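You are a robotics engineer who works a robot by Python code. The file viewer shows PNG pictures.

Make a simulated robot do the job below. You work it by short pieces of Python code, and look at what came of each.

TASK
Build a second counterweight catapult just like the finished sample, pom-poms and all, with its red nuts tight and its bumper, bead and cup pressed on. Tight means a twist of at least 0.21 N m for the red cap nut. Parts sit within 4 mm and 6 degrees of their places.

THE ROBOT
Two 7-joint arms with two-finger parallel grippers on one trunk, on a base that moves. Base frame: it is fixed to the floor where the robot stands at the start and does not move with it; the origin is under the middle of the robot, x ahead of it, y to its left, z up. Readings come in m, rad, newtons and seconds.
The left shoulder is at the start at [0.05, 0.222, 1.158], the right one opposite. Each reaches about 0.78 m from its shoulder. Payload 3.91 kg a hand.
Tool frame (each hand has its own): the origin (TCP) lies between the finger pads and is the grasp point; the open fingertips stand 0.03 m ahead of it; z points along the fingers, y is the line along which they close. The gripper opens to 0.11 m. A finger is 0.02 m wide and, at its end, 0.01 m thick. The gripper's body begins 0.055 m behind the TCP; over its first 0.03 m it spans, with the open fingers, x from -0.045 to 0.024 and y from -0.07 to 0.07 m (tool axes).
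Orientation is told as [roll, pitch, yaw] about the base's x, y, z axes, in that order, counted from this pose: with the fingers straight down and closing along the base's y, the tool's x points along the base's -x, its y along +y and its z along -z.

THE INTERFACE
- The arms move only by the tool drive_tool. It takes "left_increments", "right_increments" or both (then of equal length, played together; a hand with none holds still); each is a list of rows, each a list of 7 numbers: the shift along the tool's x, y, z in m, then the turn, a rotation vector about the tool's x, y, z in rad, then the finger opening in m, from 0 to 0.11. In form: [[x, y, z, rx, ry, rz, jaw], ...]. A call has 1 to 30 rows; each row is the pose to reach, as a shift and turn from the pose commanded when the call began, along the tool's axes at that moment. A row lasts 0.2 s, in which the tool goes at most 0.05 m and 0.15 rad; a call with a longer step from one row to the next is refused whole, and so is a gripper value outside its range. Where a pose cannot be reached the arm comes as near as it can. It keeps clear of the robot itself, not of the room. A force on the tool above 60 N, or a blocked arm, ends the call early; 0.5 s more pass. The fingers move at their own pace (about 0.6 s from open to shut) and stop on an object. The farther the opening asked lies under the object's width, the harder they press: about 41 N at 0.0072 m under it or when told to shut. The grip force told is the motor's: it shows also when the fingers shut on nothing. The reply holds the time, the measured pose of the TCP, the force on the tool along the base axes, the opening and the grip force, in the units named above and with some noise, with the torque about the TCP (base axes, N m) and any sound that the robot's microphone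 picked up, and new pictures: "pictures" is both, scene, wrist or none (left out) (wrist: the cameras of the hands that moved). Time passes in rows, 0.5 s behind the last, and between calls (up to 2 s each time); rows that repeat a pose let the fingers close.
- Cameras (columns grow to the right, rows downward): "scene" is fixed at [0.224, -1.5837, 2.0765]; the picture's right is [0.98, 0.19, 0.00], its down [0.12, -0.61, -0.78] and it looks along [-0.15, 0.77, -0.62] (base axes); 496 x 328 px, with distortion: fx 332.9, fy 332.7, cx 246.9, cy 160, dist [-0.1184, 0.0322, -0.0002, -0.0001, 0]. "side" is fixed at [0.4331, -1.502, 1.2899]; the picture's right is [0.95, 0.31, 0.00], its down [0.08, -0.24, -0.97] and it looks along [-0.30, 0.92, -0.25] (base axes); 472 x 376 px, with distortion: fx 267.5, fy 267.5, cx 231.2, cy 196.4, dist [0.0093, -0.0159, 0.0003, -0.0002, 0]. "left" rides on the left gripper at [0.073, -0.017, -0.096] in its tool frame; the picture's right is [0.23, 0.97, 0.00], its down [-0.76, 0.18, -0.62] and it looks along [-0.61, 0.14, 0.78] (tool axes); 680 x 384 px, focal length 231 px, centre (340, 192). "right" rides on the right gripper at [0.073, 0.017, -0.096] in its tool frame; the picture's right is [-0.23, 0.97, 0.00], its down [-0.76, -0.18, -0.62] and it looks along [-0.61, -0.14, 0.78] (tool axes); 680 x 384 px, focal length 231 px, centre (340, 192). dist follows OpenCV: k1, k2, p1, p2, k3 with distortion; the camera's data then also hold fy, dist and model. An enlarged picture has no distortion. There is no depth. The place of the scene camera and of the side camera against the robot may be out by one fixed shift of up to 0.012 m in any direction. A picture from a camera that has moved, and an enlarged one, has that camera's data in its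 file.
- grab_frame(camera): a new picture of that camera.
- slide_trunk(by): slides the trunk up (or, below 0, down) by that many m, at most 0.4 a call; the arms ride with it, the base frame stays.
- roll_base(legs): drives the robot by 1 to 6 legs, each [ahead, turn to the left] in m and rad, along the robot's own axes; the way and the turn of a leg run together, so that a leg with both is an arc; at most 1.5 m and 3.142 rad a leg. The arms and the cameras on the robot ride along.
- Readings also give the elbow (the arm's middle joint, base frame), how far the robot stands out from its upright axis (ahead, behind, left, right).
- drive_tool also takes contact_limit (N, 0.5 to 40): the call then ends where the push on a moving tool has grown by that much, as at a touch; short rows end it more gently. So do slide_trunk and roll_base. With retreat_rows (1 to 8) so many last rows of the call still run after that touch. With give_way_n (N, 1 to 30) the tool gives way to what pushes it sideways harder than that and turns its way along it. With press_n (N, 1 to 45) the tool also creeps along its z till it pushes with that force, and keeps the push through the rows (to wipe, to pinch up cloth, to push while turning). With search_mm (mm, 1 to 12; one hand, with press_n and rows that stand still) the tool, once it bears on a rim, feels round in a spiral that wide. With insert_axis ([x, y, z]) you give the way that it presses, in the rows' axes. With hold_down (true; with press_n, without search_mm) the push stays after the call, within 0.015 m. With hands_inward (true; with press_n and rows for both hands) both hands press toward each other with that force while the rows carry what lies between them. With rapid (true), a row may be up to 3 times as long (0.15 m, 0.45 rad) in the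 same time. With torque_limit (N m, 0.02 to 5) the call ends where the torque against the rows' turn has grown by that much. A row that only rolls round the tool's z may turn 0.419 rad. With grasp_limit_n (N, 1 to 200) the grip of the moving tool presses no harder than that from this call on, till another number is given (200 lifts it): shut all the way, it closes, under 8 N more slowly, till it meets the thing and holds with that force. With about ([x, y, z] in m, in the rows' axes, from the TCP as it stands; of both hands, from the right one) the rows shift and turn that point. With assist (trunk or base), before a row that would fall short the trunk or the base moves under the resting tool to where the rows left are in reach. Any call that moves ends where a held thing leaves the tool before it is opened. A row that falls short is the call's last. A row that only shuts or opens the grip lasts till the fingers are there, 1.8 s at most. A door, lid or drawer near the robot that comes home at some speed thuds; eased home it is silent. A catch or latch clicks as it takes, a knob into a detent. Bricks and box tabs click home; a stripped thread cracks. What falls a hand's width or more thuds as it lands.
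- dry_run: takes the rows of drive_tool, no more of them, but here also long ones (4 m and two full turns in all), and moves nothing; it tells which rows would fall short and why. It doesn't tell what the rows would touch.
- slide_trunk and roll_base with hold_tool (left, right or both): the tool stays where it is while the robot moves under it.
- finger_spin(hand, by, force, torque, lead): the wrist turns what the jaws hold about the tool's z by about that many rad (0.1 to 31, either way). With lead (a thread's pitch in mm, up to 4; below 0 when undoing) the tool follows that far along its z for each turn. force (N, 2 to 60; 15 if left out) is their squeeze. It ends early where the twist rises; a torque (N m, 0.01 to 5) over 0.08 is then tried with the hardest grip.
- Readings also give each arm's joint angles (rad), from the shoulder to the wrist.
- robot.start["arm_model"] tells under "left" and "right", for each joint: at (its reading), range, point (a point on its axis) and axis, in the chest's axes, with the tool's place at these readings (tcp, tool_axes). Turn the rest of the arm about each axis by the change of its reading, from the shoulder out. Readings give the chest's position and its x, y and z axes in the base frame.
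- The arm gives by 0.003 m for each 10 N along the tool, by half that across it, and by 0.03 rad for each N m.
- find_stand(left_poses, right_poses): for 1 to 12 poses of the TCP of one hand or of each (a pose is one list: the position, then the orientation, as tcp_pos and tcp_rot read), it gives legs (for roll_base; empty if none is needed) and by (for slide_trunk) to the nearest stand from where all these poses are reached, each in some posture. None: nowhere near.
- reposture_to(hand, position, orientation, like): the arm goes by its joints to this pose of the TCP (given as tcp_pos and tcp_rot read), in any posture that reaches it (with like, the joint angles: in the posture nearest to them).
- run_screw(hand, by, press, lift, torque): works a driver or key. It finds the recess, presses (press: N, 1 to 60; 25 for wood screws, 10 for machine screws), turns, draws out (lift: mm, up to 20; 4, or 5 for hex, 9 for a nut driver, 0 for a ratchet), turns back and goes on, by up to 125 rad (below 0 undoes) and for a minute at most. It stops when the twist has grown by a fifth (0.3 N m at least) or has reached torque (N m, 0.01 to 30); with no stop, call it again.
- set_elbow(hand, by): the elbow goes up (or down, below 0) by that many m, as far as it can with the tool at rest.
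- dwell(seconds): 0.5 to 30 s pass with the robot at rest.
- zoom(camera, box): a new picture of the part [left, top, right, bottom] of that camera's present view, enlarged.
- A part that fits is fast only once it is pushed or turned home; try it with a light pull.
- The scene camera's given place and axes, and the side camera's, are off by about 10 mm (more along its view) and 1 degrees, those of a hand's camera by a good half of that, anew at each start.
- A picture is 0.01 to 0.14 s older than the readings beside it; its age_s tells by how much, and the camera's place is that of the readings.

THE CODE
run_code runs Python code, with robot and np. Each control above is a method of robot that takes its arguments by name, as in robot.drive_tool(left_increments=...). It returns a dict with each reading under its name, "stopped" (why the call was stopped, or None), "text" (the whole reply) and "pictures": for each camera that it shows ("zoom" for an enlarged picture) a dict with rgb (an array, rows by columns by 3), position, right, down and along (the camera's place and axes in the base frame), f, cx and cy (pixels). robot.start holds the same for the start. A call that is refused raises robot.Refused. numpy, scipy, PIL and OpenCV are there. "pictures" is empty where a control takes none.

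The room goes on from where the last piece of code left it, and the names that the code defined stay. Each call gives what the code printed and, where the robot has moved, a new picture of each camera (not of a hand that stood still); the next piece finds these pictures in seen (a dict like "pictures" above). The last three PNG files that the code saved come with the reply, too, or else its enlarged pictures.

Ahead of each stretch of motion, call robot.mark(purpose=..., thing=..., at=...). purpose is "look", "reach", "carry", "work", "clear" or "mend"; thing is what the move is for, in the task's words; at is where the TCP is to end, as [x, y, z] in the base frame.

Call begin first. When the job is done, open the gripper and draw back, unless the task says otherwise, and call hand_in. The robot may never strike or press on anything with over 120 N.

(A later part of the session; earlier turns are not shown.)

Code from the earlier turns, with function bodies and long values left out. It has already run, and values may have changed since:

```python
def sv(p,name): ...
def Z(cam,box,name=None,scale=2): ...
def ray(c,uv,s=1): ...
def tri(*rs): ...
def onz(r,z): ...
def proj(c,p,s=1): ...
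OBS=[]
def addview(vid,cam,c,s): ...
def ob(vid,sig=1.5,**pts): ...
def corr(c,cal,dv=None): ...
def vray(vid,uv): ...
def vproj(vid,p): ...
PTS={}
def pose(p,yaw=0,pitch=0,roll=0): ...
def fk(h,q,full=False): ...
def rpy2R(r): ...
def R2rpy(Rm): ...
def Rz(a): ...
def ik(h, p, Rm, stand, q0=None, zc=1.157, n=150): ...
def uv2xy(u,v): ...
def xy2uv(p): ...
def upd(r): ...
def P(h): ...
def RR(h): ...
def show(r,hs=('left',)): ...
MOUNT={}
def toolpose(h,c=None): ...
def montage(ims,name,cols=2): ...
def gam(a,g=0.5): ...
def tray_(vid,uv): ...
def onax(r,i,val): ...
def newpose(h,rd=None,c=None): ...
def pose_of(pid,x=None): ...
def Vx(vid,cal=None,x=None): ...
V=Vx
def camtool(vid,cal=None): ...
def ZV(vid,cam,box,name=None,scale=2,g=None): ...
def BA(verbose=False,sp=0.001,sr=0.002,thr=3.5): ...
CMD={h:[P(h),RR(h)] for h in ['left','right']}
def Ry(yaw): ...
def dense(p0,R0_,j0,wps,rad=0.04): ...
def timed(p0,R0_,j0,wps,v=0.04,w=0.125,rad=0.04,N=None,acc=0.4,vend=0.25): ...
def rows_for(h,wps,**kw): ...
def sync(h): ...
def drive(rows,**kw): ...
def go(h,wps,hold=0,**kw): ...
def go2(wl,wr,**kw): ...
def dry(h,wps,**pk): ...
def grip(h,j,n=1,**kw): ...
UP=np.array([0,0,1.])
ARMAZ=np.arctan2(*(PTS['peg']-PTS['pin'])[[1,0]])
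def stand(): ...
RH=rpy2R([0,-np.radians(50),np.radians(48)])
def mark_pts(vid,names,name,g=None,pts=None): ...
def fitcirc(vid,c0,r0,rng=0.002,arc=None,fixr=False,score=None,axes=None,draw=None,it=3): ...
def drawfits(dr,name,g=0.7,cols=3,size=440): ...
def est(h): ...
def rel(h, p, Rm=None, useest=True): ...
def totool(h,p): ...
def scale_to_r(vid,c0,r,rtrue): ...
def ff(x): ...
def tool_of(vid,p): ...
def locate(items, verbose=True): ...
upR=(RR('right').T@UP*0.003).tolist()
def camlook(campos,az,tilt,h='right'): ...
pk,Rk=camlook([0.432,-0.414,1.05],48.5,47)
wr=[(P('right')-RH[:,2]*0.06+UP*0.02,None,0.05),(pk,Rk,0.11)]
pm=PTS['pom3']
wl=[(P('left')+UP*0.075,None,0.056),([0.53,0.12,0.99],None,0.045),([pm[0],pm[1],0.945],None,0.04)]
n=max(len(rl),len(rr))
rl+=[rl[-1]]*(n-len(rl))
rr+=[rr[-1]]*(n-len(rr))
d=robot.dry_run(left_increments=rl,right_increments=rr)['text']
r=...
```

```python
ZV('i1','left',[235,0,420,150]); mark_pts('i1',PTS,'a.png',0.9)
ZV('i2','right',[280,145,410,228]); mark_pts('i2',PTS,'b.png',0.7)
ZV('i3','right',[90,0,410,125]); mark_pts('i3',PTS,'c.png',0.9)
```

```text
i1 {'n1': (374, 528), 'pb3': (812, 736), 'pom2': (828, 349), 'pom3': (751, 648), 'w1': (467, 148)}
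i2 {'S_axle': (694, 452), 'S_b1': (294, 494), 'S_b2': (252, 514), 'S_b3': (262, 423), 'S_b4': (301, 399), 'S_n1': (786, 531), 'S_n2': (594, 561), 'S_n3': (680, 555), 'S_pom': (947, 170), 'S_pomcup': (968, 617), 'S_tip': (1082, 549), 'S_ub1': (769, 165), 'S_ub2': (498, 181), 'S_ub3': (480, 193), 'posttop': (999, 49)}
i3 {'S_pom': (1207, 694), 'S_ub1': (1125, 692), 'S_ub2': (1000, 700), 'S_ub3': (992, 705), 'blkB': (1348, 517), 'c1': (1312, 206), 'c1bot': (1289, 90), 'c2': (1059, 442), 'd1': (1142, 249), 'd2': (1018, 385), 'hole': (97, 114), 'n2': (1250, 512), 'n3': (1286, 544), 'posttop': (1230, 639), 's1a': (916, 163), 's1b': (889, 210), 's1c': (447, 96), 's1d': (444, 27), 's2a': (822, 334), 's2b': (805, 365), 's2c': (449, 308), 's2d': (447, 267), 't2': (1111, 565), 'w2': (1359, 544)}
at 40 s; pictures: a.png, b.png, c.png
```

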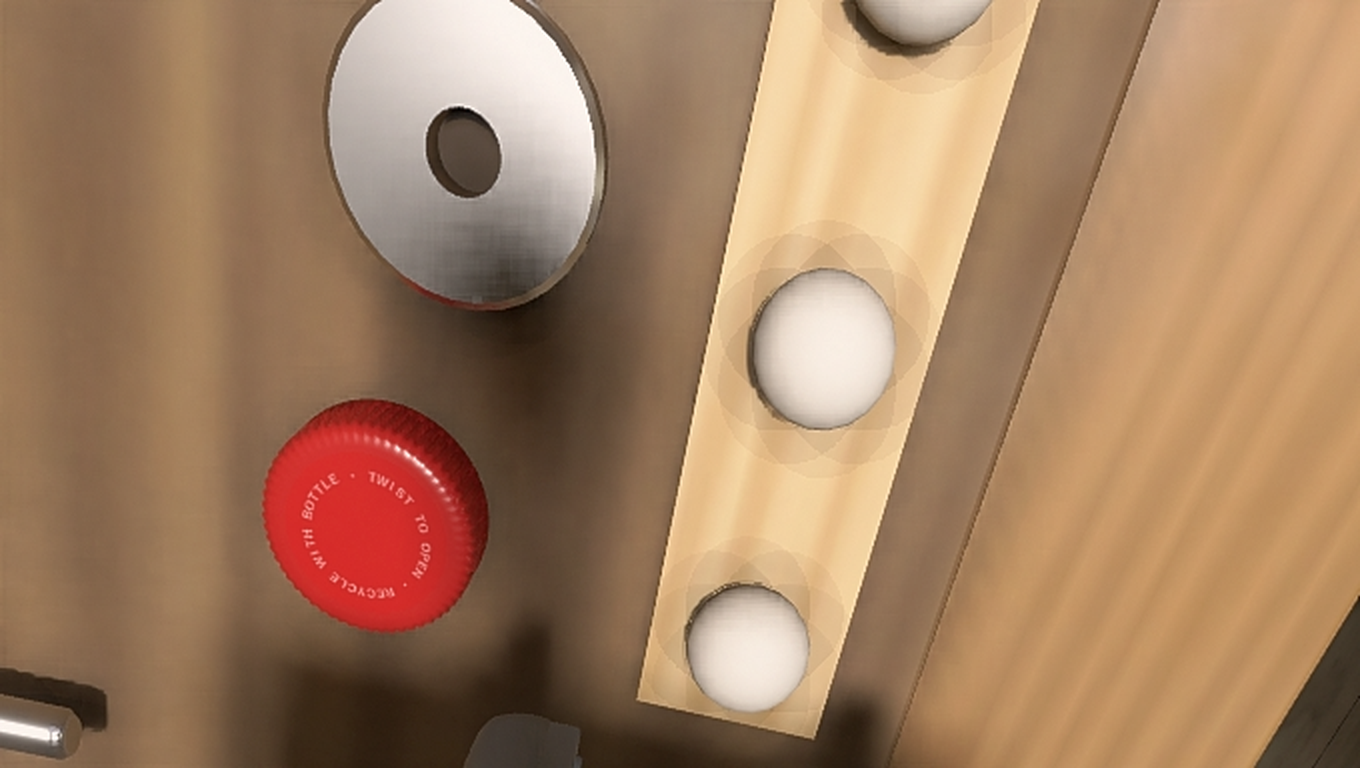

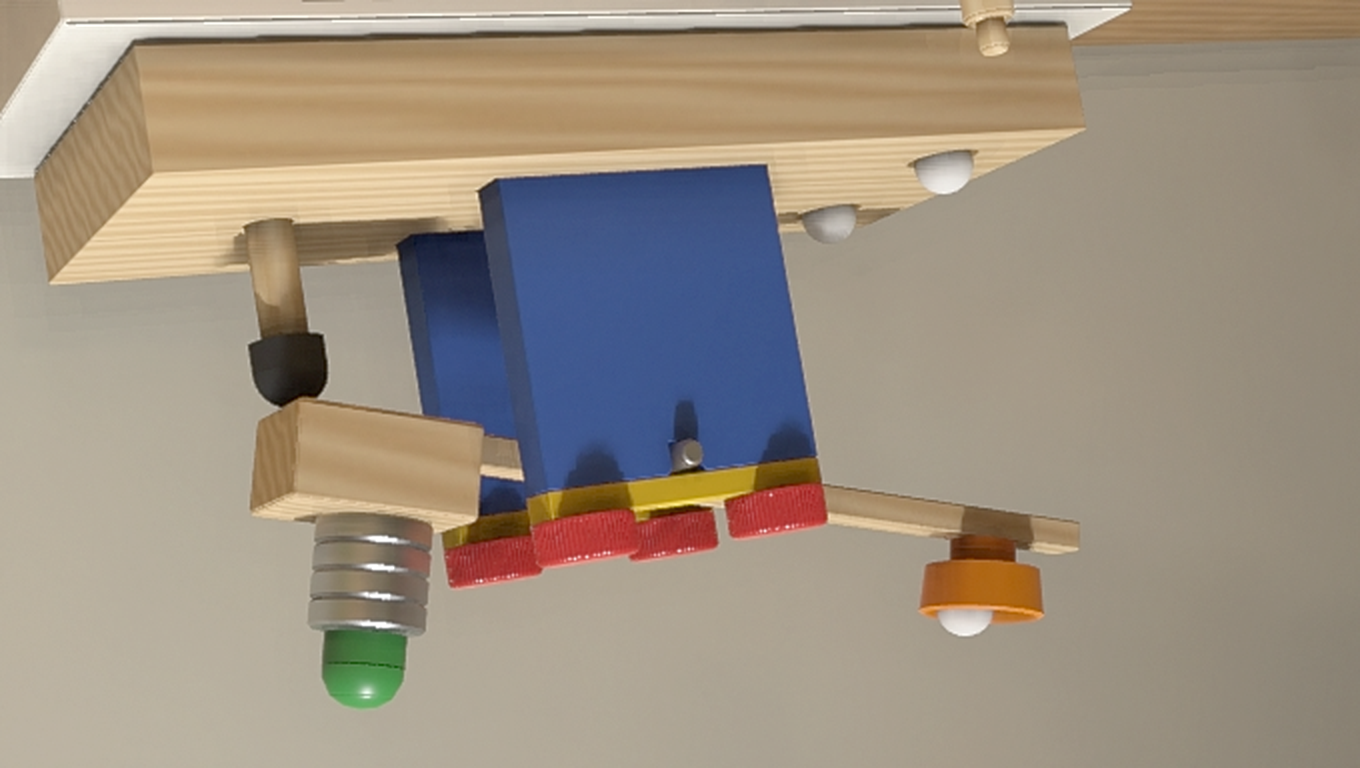

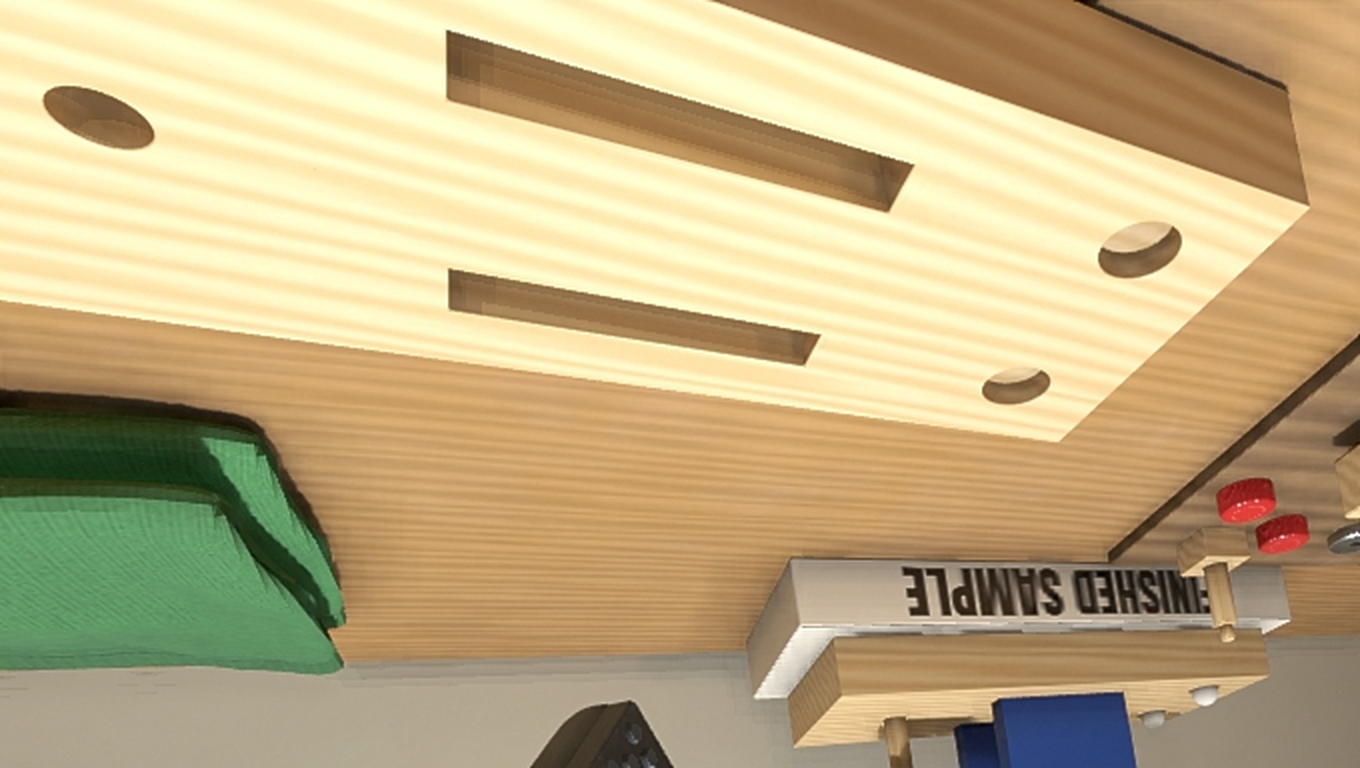

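```python
ob('i1',n1=(370,536),pb3=(815,739),pom2=(824,348),pom3=(748,648),w1=(464,151))
ob('i3',c1=(1310,206),c1bot=(1286,88),c2=(1059,442),d1=(1140,249),d2=(1016,385),hole=(99,117),s1a=(914,165),s1b=(888,212),s1c=(447,101),s1d=(446,30),s2a=(821,335),s2b=(804,366),s2c=(449,310),s2d=(448,268),t2=(1109,562))
ob('i2',sig=3,S_axle=(691,453),S_b1=(295,492),S_b2=(250,514),S_b4=(301,398),S_ub1=(767,165),S_ub2=(497,180),S_ub3=(479,192),posttop=(994,50),S_pom=(944,168),S_pomcup=(965,611),S_tip=(1080,549))
for n in ['peg','tipA','tipB','pin','blkA','blkB','blkC','blkD','cup']: PTS[n+'_0']=PTS[n].copy()
BA(False,thr=4.5)
pm=PTS['pom3']; c=V('i1'); print(pm,'radius',np.linalg.norm(pm-c['position'])*np.linalg.norm(vray('i1',(688,648))[1]-vray('i1',(809,648))[1])/2)
print({n:PTS[n] for n in ['d1','d2','hole','pom1','pom2','S_axle','S_ub1','S_ub2','S_b1','S_b4','S_tip']})
p,Q=rel('left',[pm[0],pm[1],pm[2]-0.004+0.03],Ry(ARMAZ))
r=go('left',[(p,Q,0.032)],v=0.025)
r=grip('left',0.0,grasp_limit_n=6)
ZV('i4','left',[285,120,395,190],'a.png',1.5,g=0.7)
```

```text
scene [ 0.0073  0.0002 -0.0001  0.0083 -0.0101 -0.01   -0.0014] sd [0.0025 0.002  0.0047 0.001  0.0013 0.0012 0.0027]
side [ 0.0025 -0.0006 -0.0208 -0.0153  0.0056  0.0099  0.0002] sd [0.0019 0.0013 0.0034 0.0009 0.0014 0.0012 0.0027]
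left [-0.0015 -0.0031  0.0079  0.0046  0.0066 -0.0023  0.0008] sd [0.0002 0.0002 0.0004 0.0014 0.0012 0.0011 0.0016]
right [ 0.0019 -0.0016  0.0153  0.0035 -0.0011  0.0005  0.0013] sd [0.0002 0.0002 0.0003 0.0013 0.0013 0.001  0.0014]
 big b2 n1 [ 4.7 -1.2]
 big fR1 finger [ 1.1 -5.1]
rms 1.4044499340930126
[0.5073 0.0358 0.8598] radius 0.00918085156492994
{'d1': array([ 0.605 , -0.2047,  0.8755]), 'd2': array([ 0.6742, -0.1954,  0.8755]), 'hole': array([ 0.6682, -0.4127,  0.8755]), 'pom1': array([ 0.5288, -0.0451,  0.8597]), 'pom2': array([ 0.5182, -0.0048,  0.8598]), 'S_axle': array([0.9   , 0.0052, 0.9999]), 'S_ub1': array([0.8946, 0.0505, 0.9157]), 'S_ub2': array([ 0.9142, -0.0374,  0.916 ]), 'S_b1': array([ 0.9496, -0.0969,  0.995 ]), 'S_b4': array([ 0.9487, -0.0908,  0.9691]), 'S_tip': array([0.9023, 0.1731, 1.0452])}
t 41.4 stopped None
  left [0.5068 0.0368 0.8861] [-0.001 -0.002  1.834] F [0.0, 0.5, 0.2] T [-0.02, -0.01, 0.01] w 0.0323 g 0.0 q [1.539, 1.185, -1.969, 2.241, -1.855, 1.25, -0.054]
  >> ["left joints allow a turn about the tool's z of: [2.967, -2.967]", 'stops so far: 1']
  meas-cmd [-0.6  1.5 -0.1] [ 1.1 -4.6 -2.3] elbow [0.4021, 0.2882, 1.1737] chest z 1.1859
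t 42.7 stopped None
  left [0.507  0.0369 0.886 ] [-0.001 -0.002  1.834] F [0.4, -0.5, -0.8] T [0.04, 0.01, 0.0] w 0.0179 g 6.3 q [1.539, 1.185, -1.969, 2.241, -1.855, 1.25, -0.056]
  >> ["left joints allow a turn about the tool's z of: [2.967, -2.967]", 'stops so far: 1']
  meas-cmd [-0.4  1.6 -0.2] [ 1.1 -4.6 -2.3] elbow [0.4021, 0.2882, 1.1737] chest z 1.1859
at 43 s; pictures: scene, left, side, a.png
```

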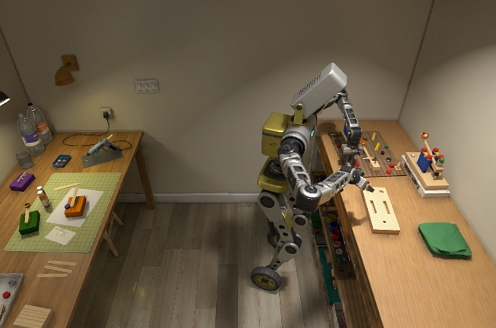

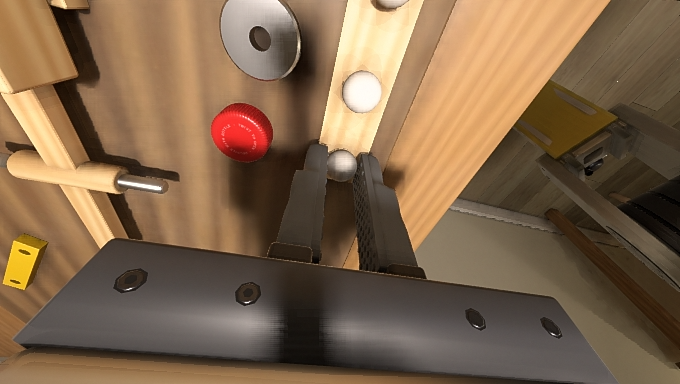

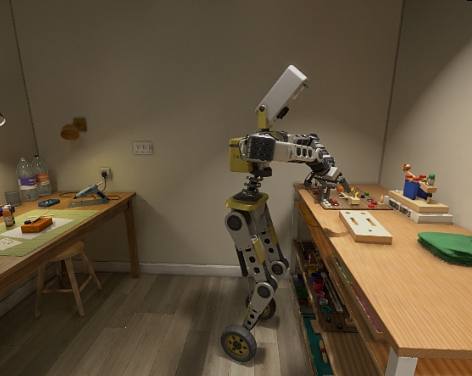

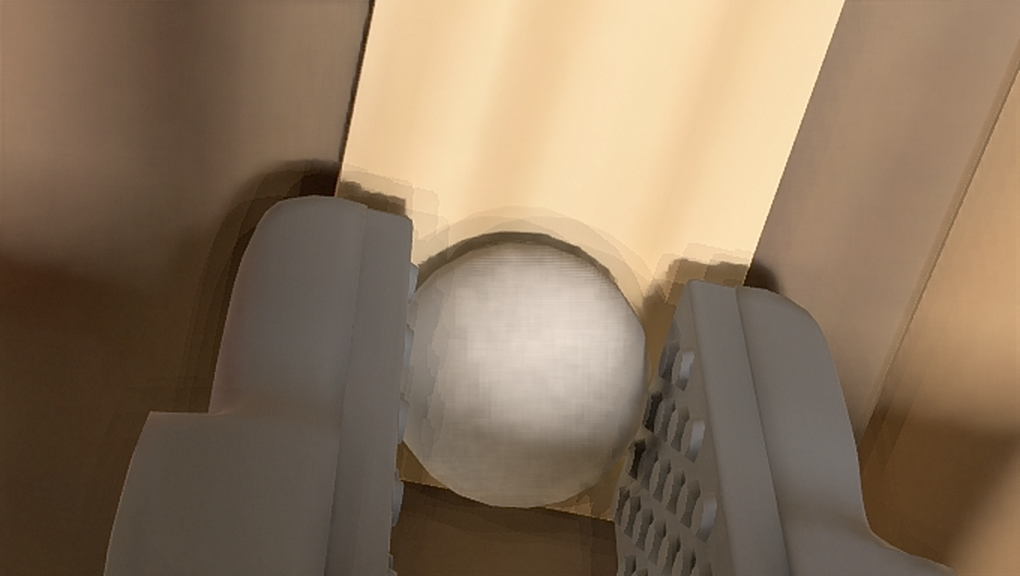

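```python
PLAZ=np.arctan2(*((PTS['s1a']+PTS['s1b']+PTS['s2a']+PTS['s2b'])-(PTS['s1c']+PTS['s1d']+PTS['s2c']+PTS['s2d']))[[1,0]]); print('PLAZ',PLAZ,np.arctan2(*(PTS['c1']+PTS['c2']-PTS['c3']-PTS['c4'])[[1,0]]))
sync('left'); d=PTS['d2']; tg=np.array([d[0],d[1],0.9085])
robot.mark(purpose='carry',thing='pom-pom',at=tg.tolist())
r=go('left',[(P('left')+UP*0.07,None),(tg+UP*0.055,Ry(PLAZ)),(tg,None)],hold=1)
ZV('j1','left',[260,100,420,200],'a.png',1.5,g=0.8)
ZV('j2','right',[280,50,380,120],'b.png',1.5,g=0.8)
```

```text
PLAZ 1.7060134049852942 1.7047411145633535
t 45.7 stopped None
  left [ 0.6757 -0.1969  0.9108] [0.003 0.004 1.709] F [0.6, -0.6, 0.3] T [-0.04, -0.06, -0.01] w 0.0179 g 6.5 q [1.52, 0.237, -1.789, 1.203, -1.527, 1.335, -0.321]
  >> ["left joints allow a turn about the tool's z of: [2.618, -3.316]", 'stops so far: 1']
  meas-cmd [ 1.5 -1.5  2.3] [-4.4  2.4  3. ] elbow [0.5347, 0.0504, 1.1643] chest z 1.1841
at 46 s; pictures: scene, left, side, a.png, b.png
```

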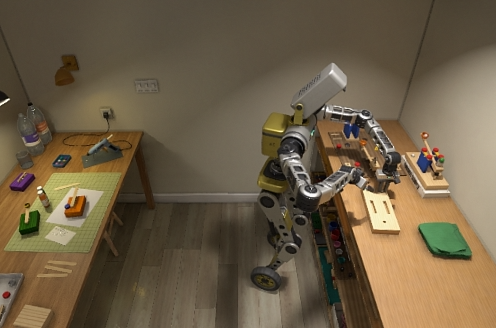

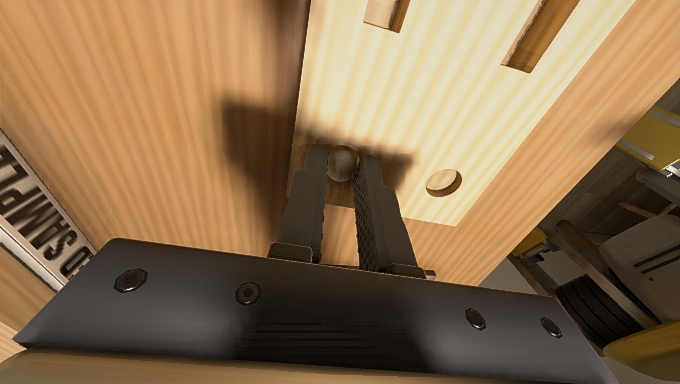

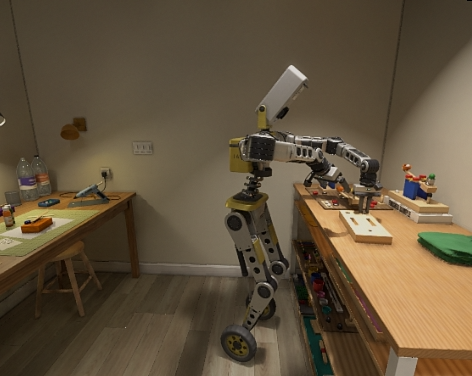

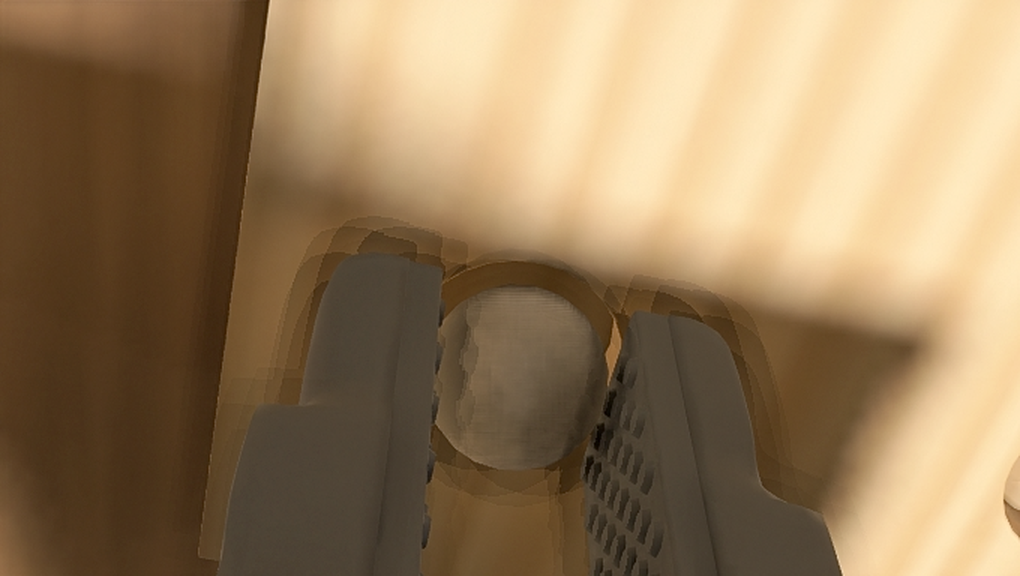

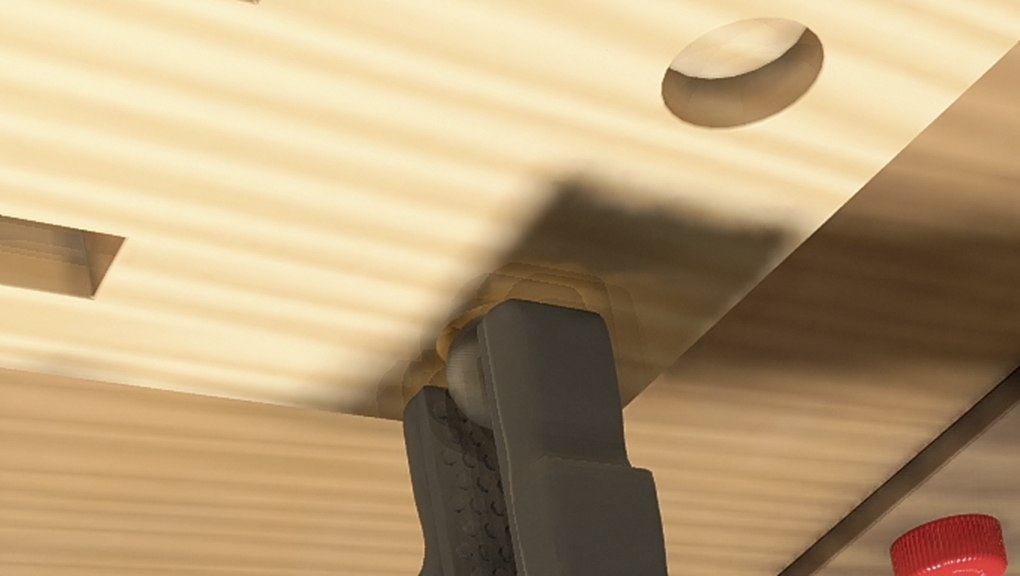

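```python
ZV('j3','left',[350,0,590,135]); mark_pts('j3',PTS,'c.png',1.0)
p=CMD['left'][0]+np.array([-0.001,0.0015,-0.0035])
r=go('left',[(p,None)],v=0.004,pictures='none')
robot.mark(purpose='clear',thing='pom-pom',at=[0.674,-0.195,0.96])
r=grip('left',0.03)
sync('left'); pm=PTS['pom2']; tg=np.array([pm[0],pm[1],0.886])
robot.mark(purpose='reach',thing='pom-pom',at=tg.tolist())
r=go('left',[(P('left')+UP*0.055,None),(tg+UP*0.075,Ry(ARMAZ),0.034),(tg+UP*0.012,None)])
ZV('j4','left',[260,90,420,200],'a.png',1.5,g=0.8)
ZV('j5','right',[280,50,380,120],'b.png',1.5,g=0.8)
```

```text
j3 {'s1a': (1010, 425), 's1b': (853, 375), 's2a': (281, 199), 's2b': (82, 138)}
t 46.6 stopped None
  left [ 0.6751 -0.194   0.906 ] [0.003 0.004 1.709] F [-0.1, -1.0, 0.1] T [0.0, 0.0, 0.02] w 0.0179 g 6.5 q [1.513, 0.241, -1.792, 1.208, -1.532, 1.328, -0.318]
  >> ["left joints allow a turn about the tool's z of: [2.618, -3.316]", 'stops so far: 1']
  meas-cmd [ 1.9 -0.1  1. ] [-4.4  2.4  3. ] elbow [0.5348, 0.0473, 1.1616] chest z 1.1841
t 47.2 stopped None
  left [ 0.6752 -0.1939  0.9059] [0.006 0.006 1.709] F [-0.7, 0.2, -0.2] T [0.0, 0.0, 0.0] w 0.0302 g 0.1 q [1.513, 0.241, -1.792, 1.208, -1.532, 1.326, -0.318]
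  >> ["left joints allow a turn about the tool's z of: [2.618, -3.316]", 'stops so far: 1']
  meas-cmd [ 2.  -0.   0.9] [-6.8  5.1  3. ] elbow [0.5348, 0.0473, 1.1616] chest z 1.1841
t 50.1 stopped None
  left [ 0.5172 -0.0027  0.9022] [-0.001 -0.001  1.833] F [0.1, -0.1, -0.6] T [0.01, 0.01, -0.01] w 0.034 g 0.1 q [1.595, 1.033, -1.962, 2.213, -1.789, 1.271, 0.051]
  >> ["left joints allow a turn about the tool's z of: [2.967, -2.967]", 'stops so far: 1']
  meas-cmd [-1.   2.1  4.2] [ 1.2 -0.7 -1.9] elbow [0.4398, 0.2616, 1.1801] chest z 1.184
at 50 s; pictures: scene, left, side, c.png, a.png, b.png
```

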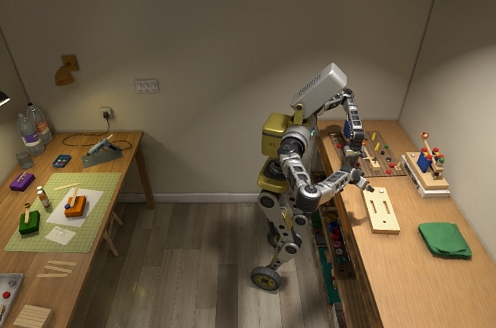

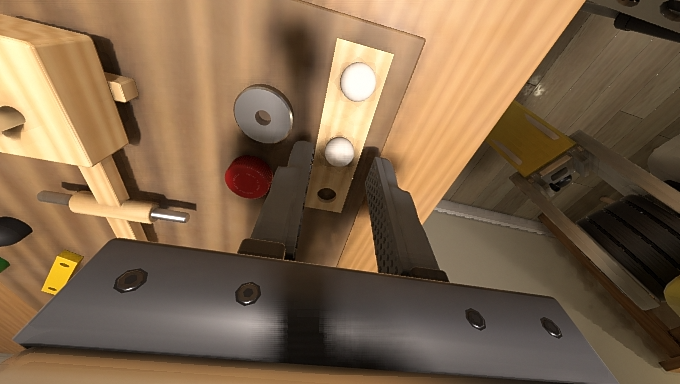

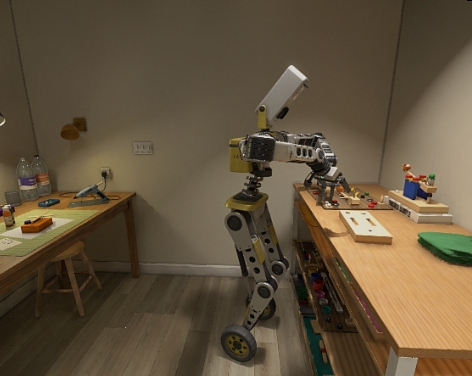

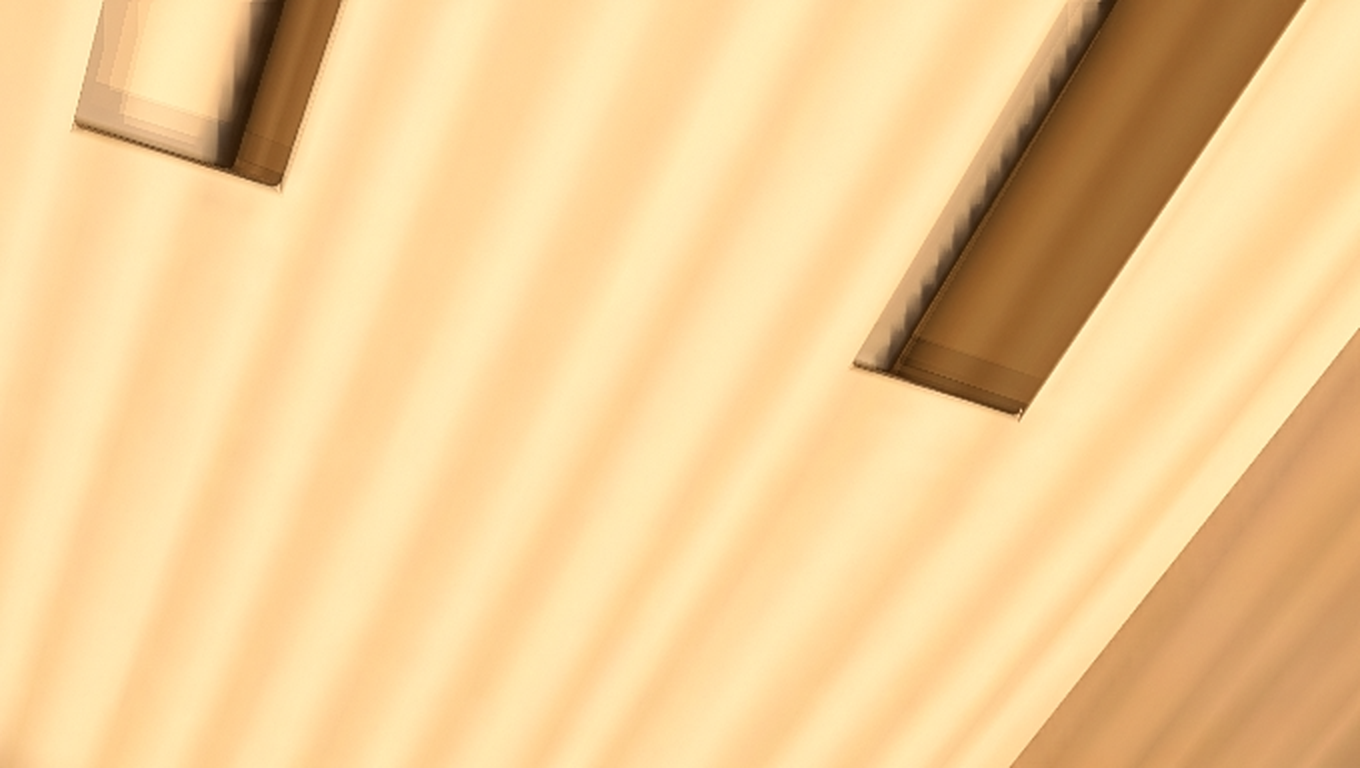

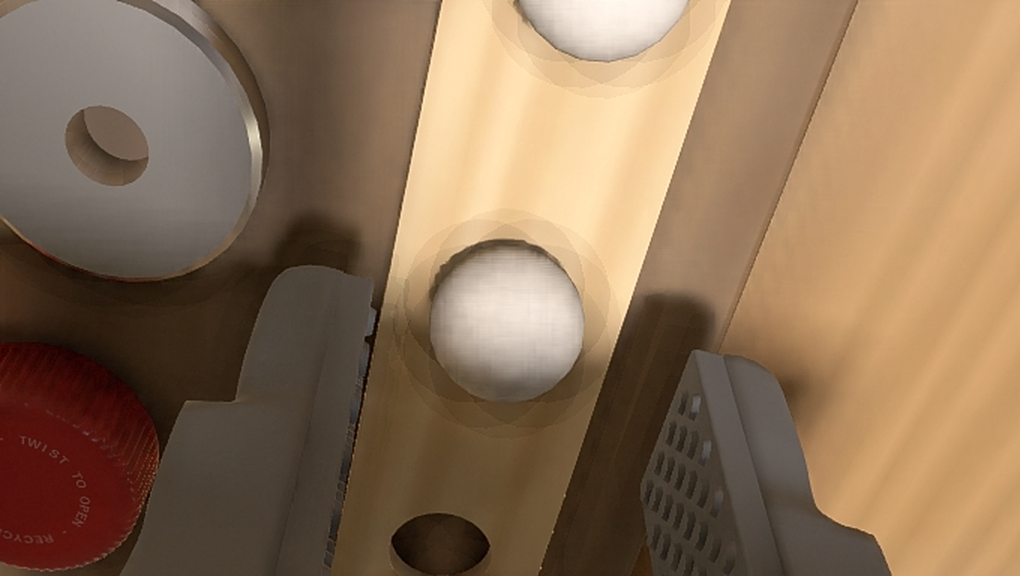

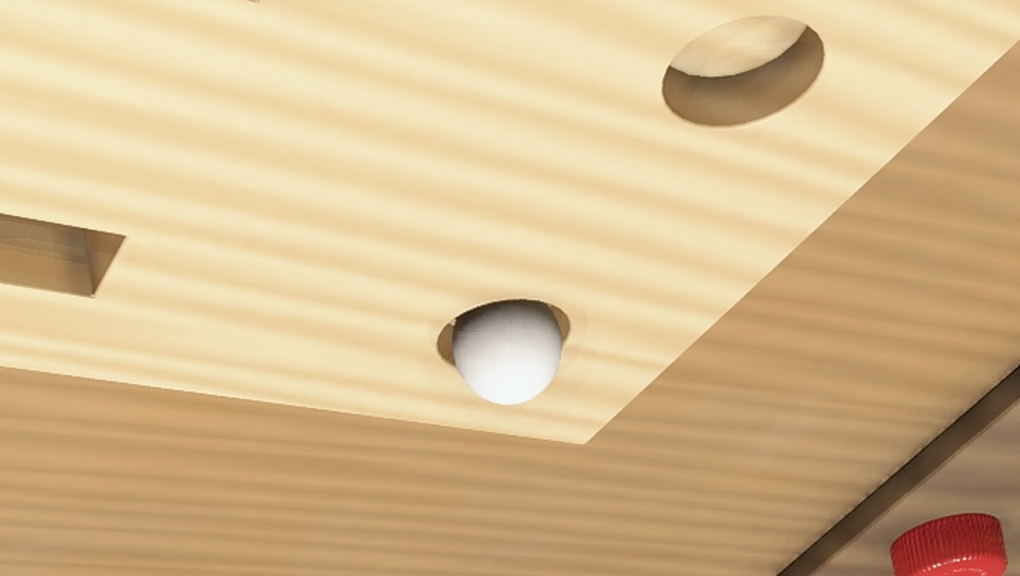

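```python
ob('j3',sig=3,s1a=(1019,419),s1b=(852,366),s2a=(280,191),s2b=(73,127))
r=upd(robot.dwell(seconds=0.5)); print((P('left')-CMD['left'][0])*1e3,r['left_tcp_rot'],r['chest position'])
ZV('j6','left',[225,30,425,200]); mark_pts('j6',PTS,'a.png',0.9)
```

```text
[-1.0636  2.1842  3.9   ] [-0.001, 0.001, 1.833] [0.1567, -0.1727, 1.184]
j6 {'n1': (336, 687), 'pb1': (1000, 104), 'pb2': (746, 28), 'pom1': (841, 232), 'pom2': (754, 546), 't1': (1145, 35), 'w1': (409, 390)}
at 51 s; pictures: scene, side, a.png
```

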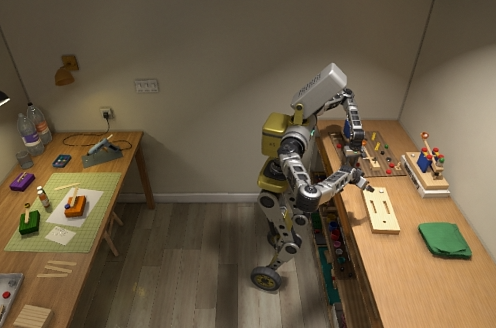

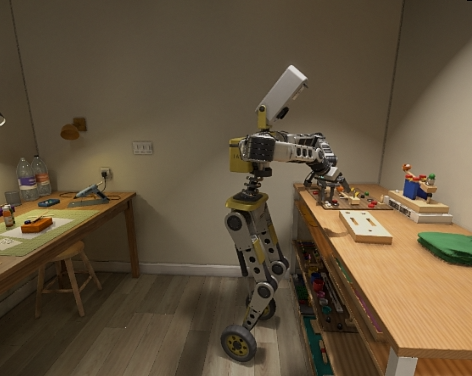

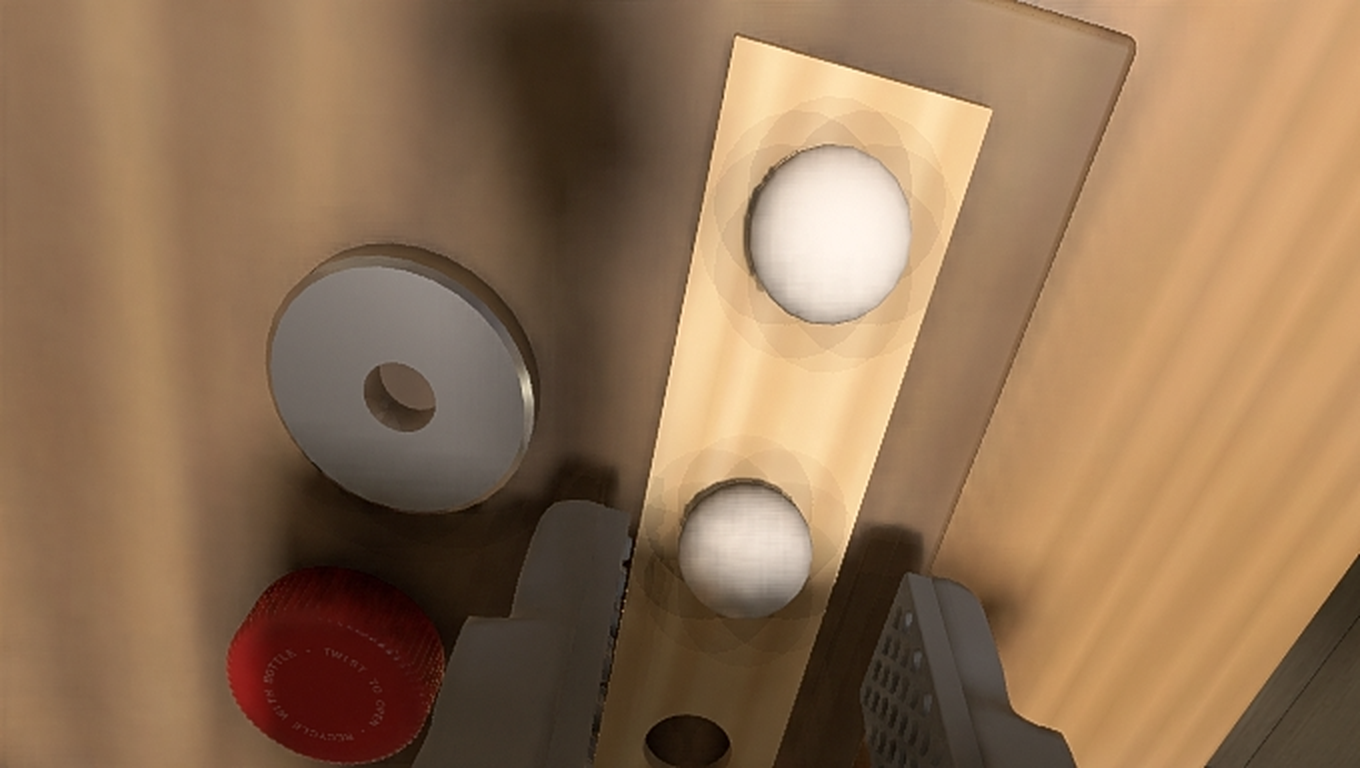

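```python
ob('j6',n1=(328,695),pb1=(992,109),pb2=(736,34),pom1=(831,234),pom2=(745,550),w1=(399,396))
def locate_obs(*vids): locate([(o[0],o[1],o[2]) for o in OBS if o[0] in vids and o[1] in PTS])
locate_obs('j3'); locate_obs('j6')
pm=PTS['pom2']
p,Q=rel('left',[pm[0],pm[1],0.8865],Ry(ARMAZ))
r=go('left',[(p,Q,0.03)],v=0.015,pictures='none')
r=grip('left',0.0,grasp_limit_n=6)
if 0.016<r['left_gripper_width']<0.02:
    off=CMD['left'][0]-P('left'); print('off',off)
    d=PTS['d1']; tg=np.array([d[0],d[1],0.909])
    robot.mark(purpose='carry',thing='pom-pom',at=tg.tolist())
    sync('left')
    r=go('left',[(P('left')+UP*0.06,None),(tg+UP*0.05,Ry(PLAZ)),(tg,None)],hold=1)
    ZV('k1','left',[260,100,420,200],'a.png',1.5,g=0.8)
    ZV('k2','right',[310,25,410,95],'b.png',1.5,g=0.8)
```

```text
l23 est-read [-0.9  0.4 -1.2  0.2 -0.1 -0.6] res px [-2.7 -0.6  4.9  1.6 -2.9 -1.5  1.8  0.6]
l24 est-read [-0.8 -0.8 -0.9 -0.5  0.3 -0.8] res px [-0.3 -2.  -0.8 -0.2 -0.3 -1.6  0.6  3.4  0.7  1.7  0.5 -0.7]
t 51.8 stopped None
  left [ 0.5176 -0.0048  0.8867] [ 0.001 -0.001  1.833] F [-0.2, -0.6, 0.8] T [0.01, 0.01, 0.0] w 0.0303 g 0.0 q [1.557, 1.012, -1.974, 2.187, -1.827, 1.241, 0.058]
  >> ["left joints allow a turn about the tool's z of: [3.142, -2.967]", 'stops so far: 1']
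  meas-cmd [-2.3  1.2  3.5] [ 1.4  0.9 -4.6] elbow [0.4446, 0.2544, 1.1755] chest z 1.184
t 53.0 stopped None
  left [ 0.5179 -0.0046  0.8867] [-0.001 -0.001  1.833] F [-0.8, 0.4, 0.6] T [0.03, -0.03, -0.03] w 0.0177 g 7.8 q [1.557, 1.012, -1.974, 2.187, -1.827, 1.241, 0.058]
  >> ["left joints allow a turn about the tool's z of: [3.142, -2.967]", 'stops so far: 1']
  meas-cmd [-2.   1.4  3.5] [ 2.  -1.1 -4.6] elbow [0.4428, 0.2543, 1.1738] chest z 1.184
off [ 0.002  -0.0014 -0.0035]
t 55.6 stopped None
  left [ 0.6072 -0.2075  0.9062] [ 0.    -0.001  1.709] F [0.9, 0.2, -0.5] T [-0.02, 0.01, -0.02] w 0.0177 g 7.9 q [1.513, 0.284, -1.801, 1.503, -1.609, 1.323, -0.056]
  >> ["left joints allow a turn about the tool's z of: [2.793, -2.967]", 'stops so far: 1']
  meas-cmd [ 2.2 -2.8 -2.8] [1.  0.1 3. ] elbow [0.5324, 0.0598, 1.1671] chest z 1.1886
at 56 s; pictures: scene, left, side, a.png, b.png
```

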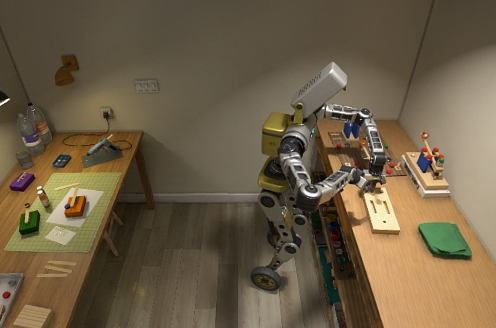

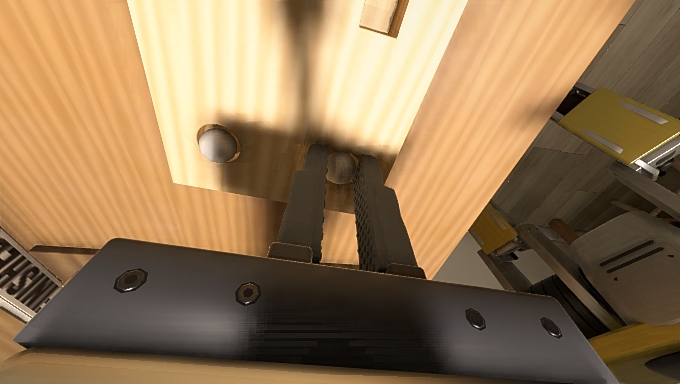

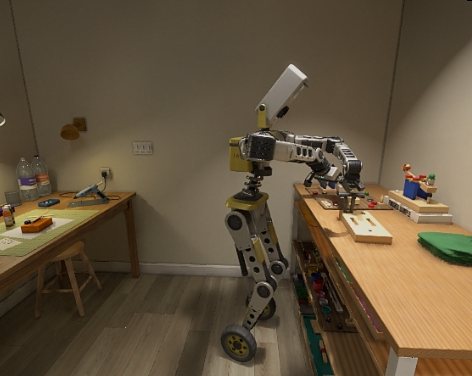

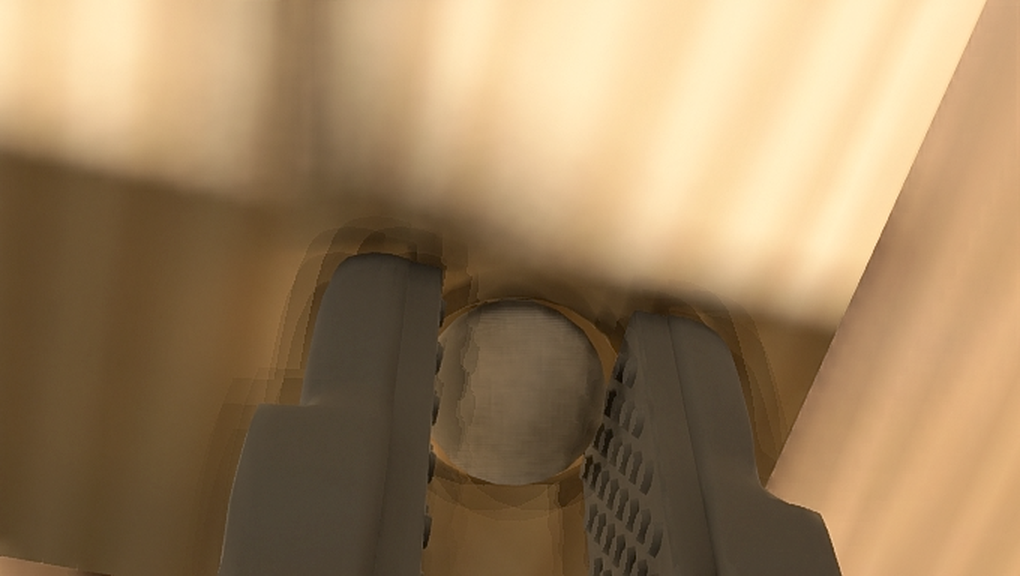

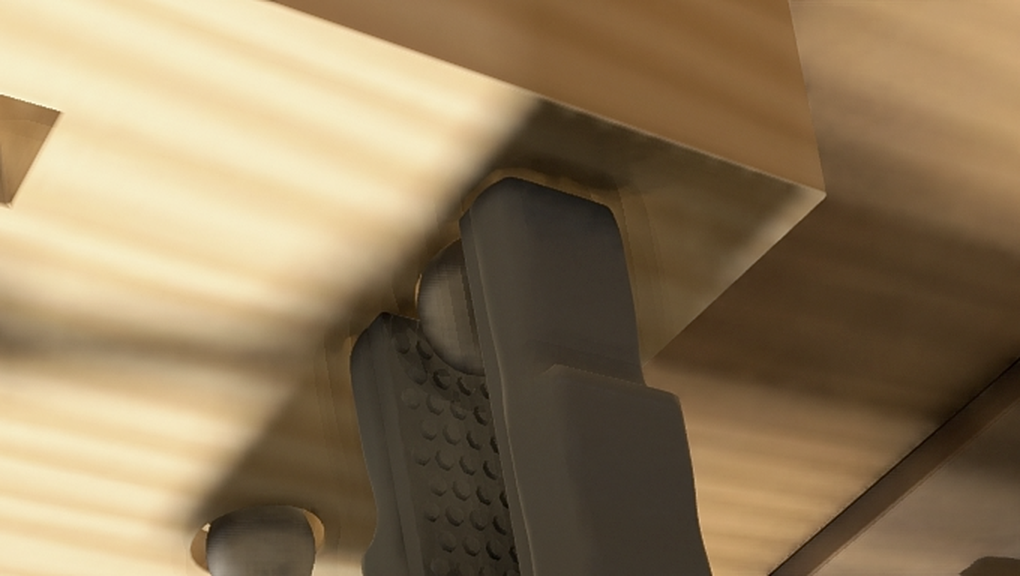

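```python
CMD['left'][0]=CMD['left'][0]+off
r=go('left',[(CMD['left'][0]+np.array([-0.0015,0.0015,0.0]),None)],v=0.004,pictures='none')
robot.mark(purpose='clear',thing='pom-pom',at=[0.606,-0.206,0.96])
r=grip('left',0.03)
ob('z8',sig=3,bead=(758,140),bump=(692,241)); ob('z4',sig=2,bead=(954,600),bump=(844,547)); ob('z9',sig=3,bead=(841,503),bump=(784,541)); ob('d3',sig=3,bead=(772,523),bump=(712,451)); ob('f2',sig=4,bead=(1228,315),bump=(1157,253))
for n in ['bead','bump']: PTS[n]=tri(*[vray(o[0],o[2]) for o in OBS if o[1]==n])[0]; print(n,PTS[n])
b=PTS['bump']; tg=np.array([b[0],b[1],0.95])
robot.mark(purpose='reach',thing='bumper',at=[b[0],b[1],0.88])
r=go('left',[(CMD['left'][0]+UP*0.07,None),([0.68,0.02,1.01],None,0.036),(tg,Ry(ARMAZ),0.04)])
r=upd(robot.roll_base(legs=[[0,-0.32]],hold_tool='left')); show(r,('left','right')); print(r['robot x, y, heading'],r['chest position'])
```

```text
t 56.5 stopped None
  left [ 0.6054 -0.2054  0.9061] [-0.001 -0.001  1.709] F [-0.2, 0.2, 1.6] T [0.01, -0.04, 0.04] w 0.0177 g 8.3 q [1.524, 0.29, -1.813, 1.515, -1.604, 1.312, -0.051]
  >> ["left joints allow a turn about the tool's z of: [2.967, -2.967]", 'stops so far: 1']
  meas-cmd [-0.1 -0.7  0.6] [ 1.1 -0.9  3. ] elbow [0.5357, 0.0635, 1.1684] chest z 1.1885
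t 57.0 stopped None
  left [ 0.6054 -0.2054  0.9061] [-0.001 -0.001  1.709] F [0.6, 0.4, 0.0] T [0.01, -0.03, 0.01] w 0.0299 g 0.1 q [1.524, 0.29, -1.813, 1.517, -1.602, 1.314, -0.049]
  >> ["left joints allow a turn about the tool's z of: [2.967, -2.967]", 'stops so far: 1']
  meas-cmd [-0.1 -0.7  0.6] [ 1.1 -0.9  3. ] elbow [0.5357, 0.0635, 1.1684] chest z 1.1884
bead [0.7616 0.2725 0.8576]
bump [0.7278 0.1964 0.857 ]
t 60.6 stopped None
  left [0.7268 0.1956 0.953 ] [0.005 0.002 1.836] F [-0.9, 1.0, -0.4] T [0.02, 0.04, -0.04] w 0.0401 g 0.1 q [1.581, 1.002, -1.763, 1.131, -1.484, 1.408, -1.037]
  >> ["left joints allow a turn about the tool's z of: [1.92, -4.014]", 'stops so far: 1']
  meas-cmd [-1.  -0.8  3. ] [-3.2  4.3  1.1] elbow [0.4487, 0.2538, 1.1864] chest z 1.1896
t 64.0 stopped None
  left [0.7253 0.198  0.9522] [0.    0.    1.842] F [-0.6, -0.7, -0.5] T [-0.01, 0.0, -0.02] w 0.0401 g 0.0 q [1.567, 1.581, -1.724, 1.424, -1.548, 1.414, -0.997]
  right [ 0.4542 -0.4425  1.0383] [-0.005 -0.824  0.529] F [0.3, -0.2, 1.0] T [0.02, 0.01, 0.0] w 0.1078 g 0.2 q [1.777, 1.129, -1.894, 2.349, -1.888, 0.62, -2.761]
  >> ['stops so far: 1']
[0.1534, -0.1711, -0.463] [0.1558, -0.1721, 1.1896]
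at 64 s; pictures: scene, right, left, side
```

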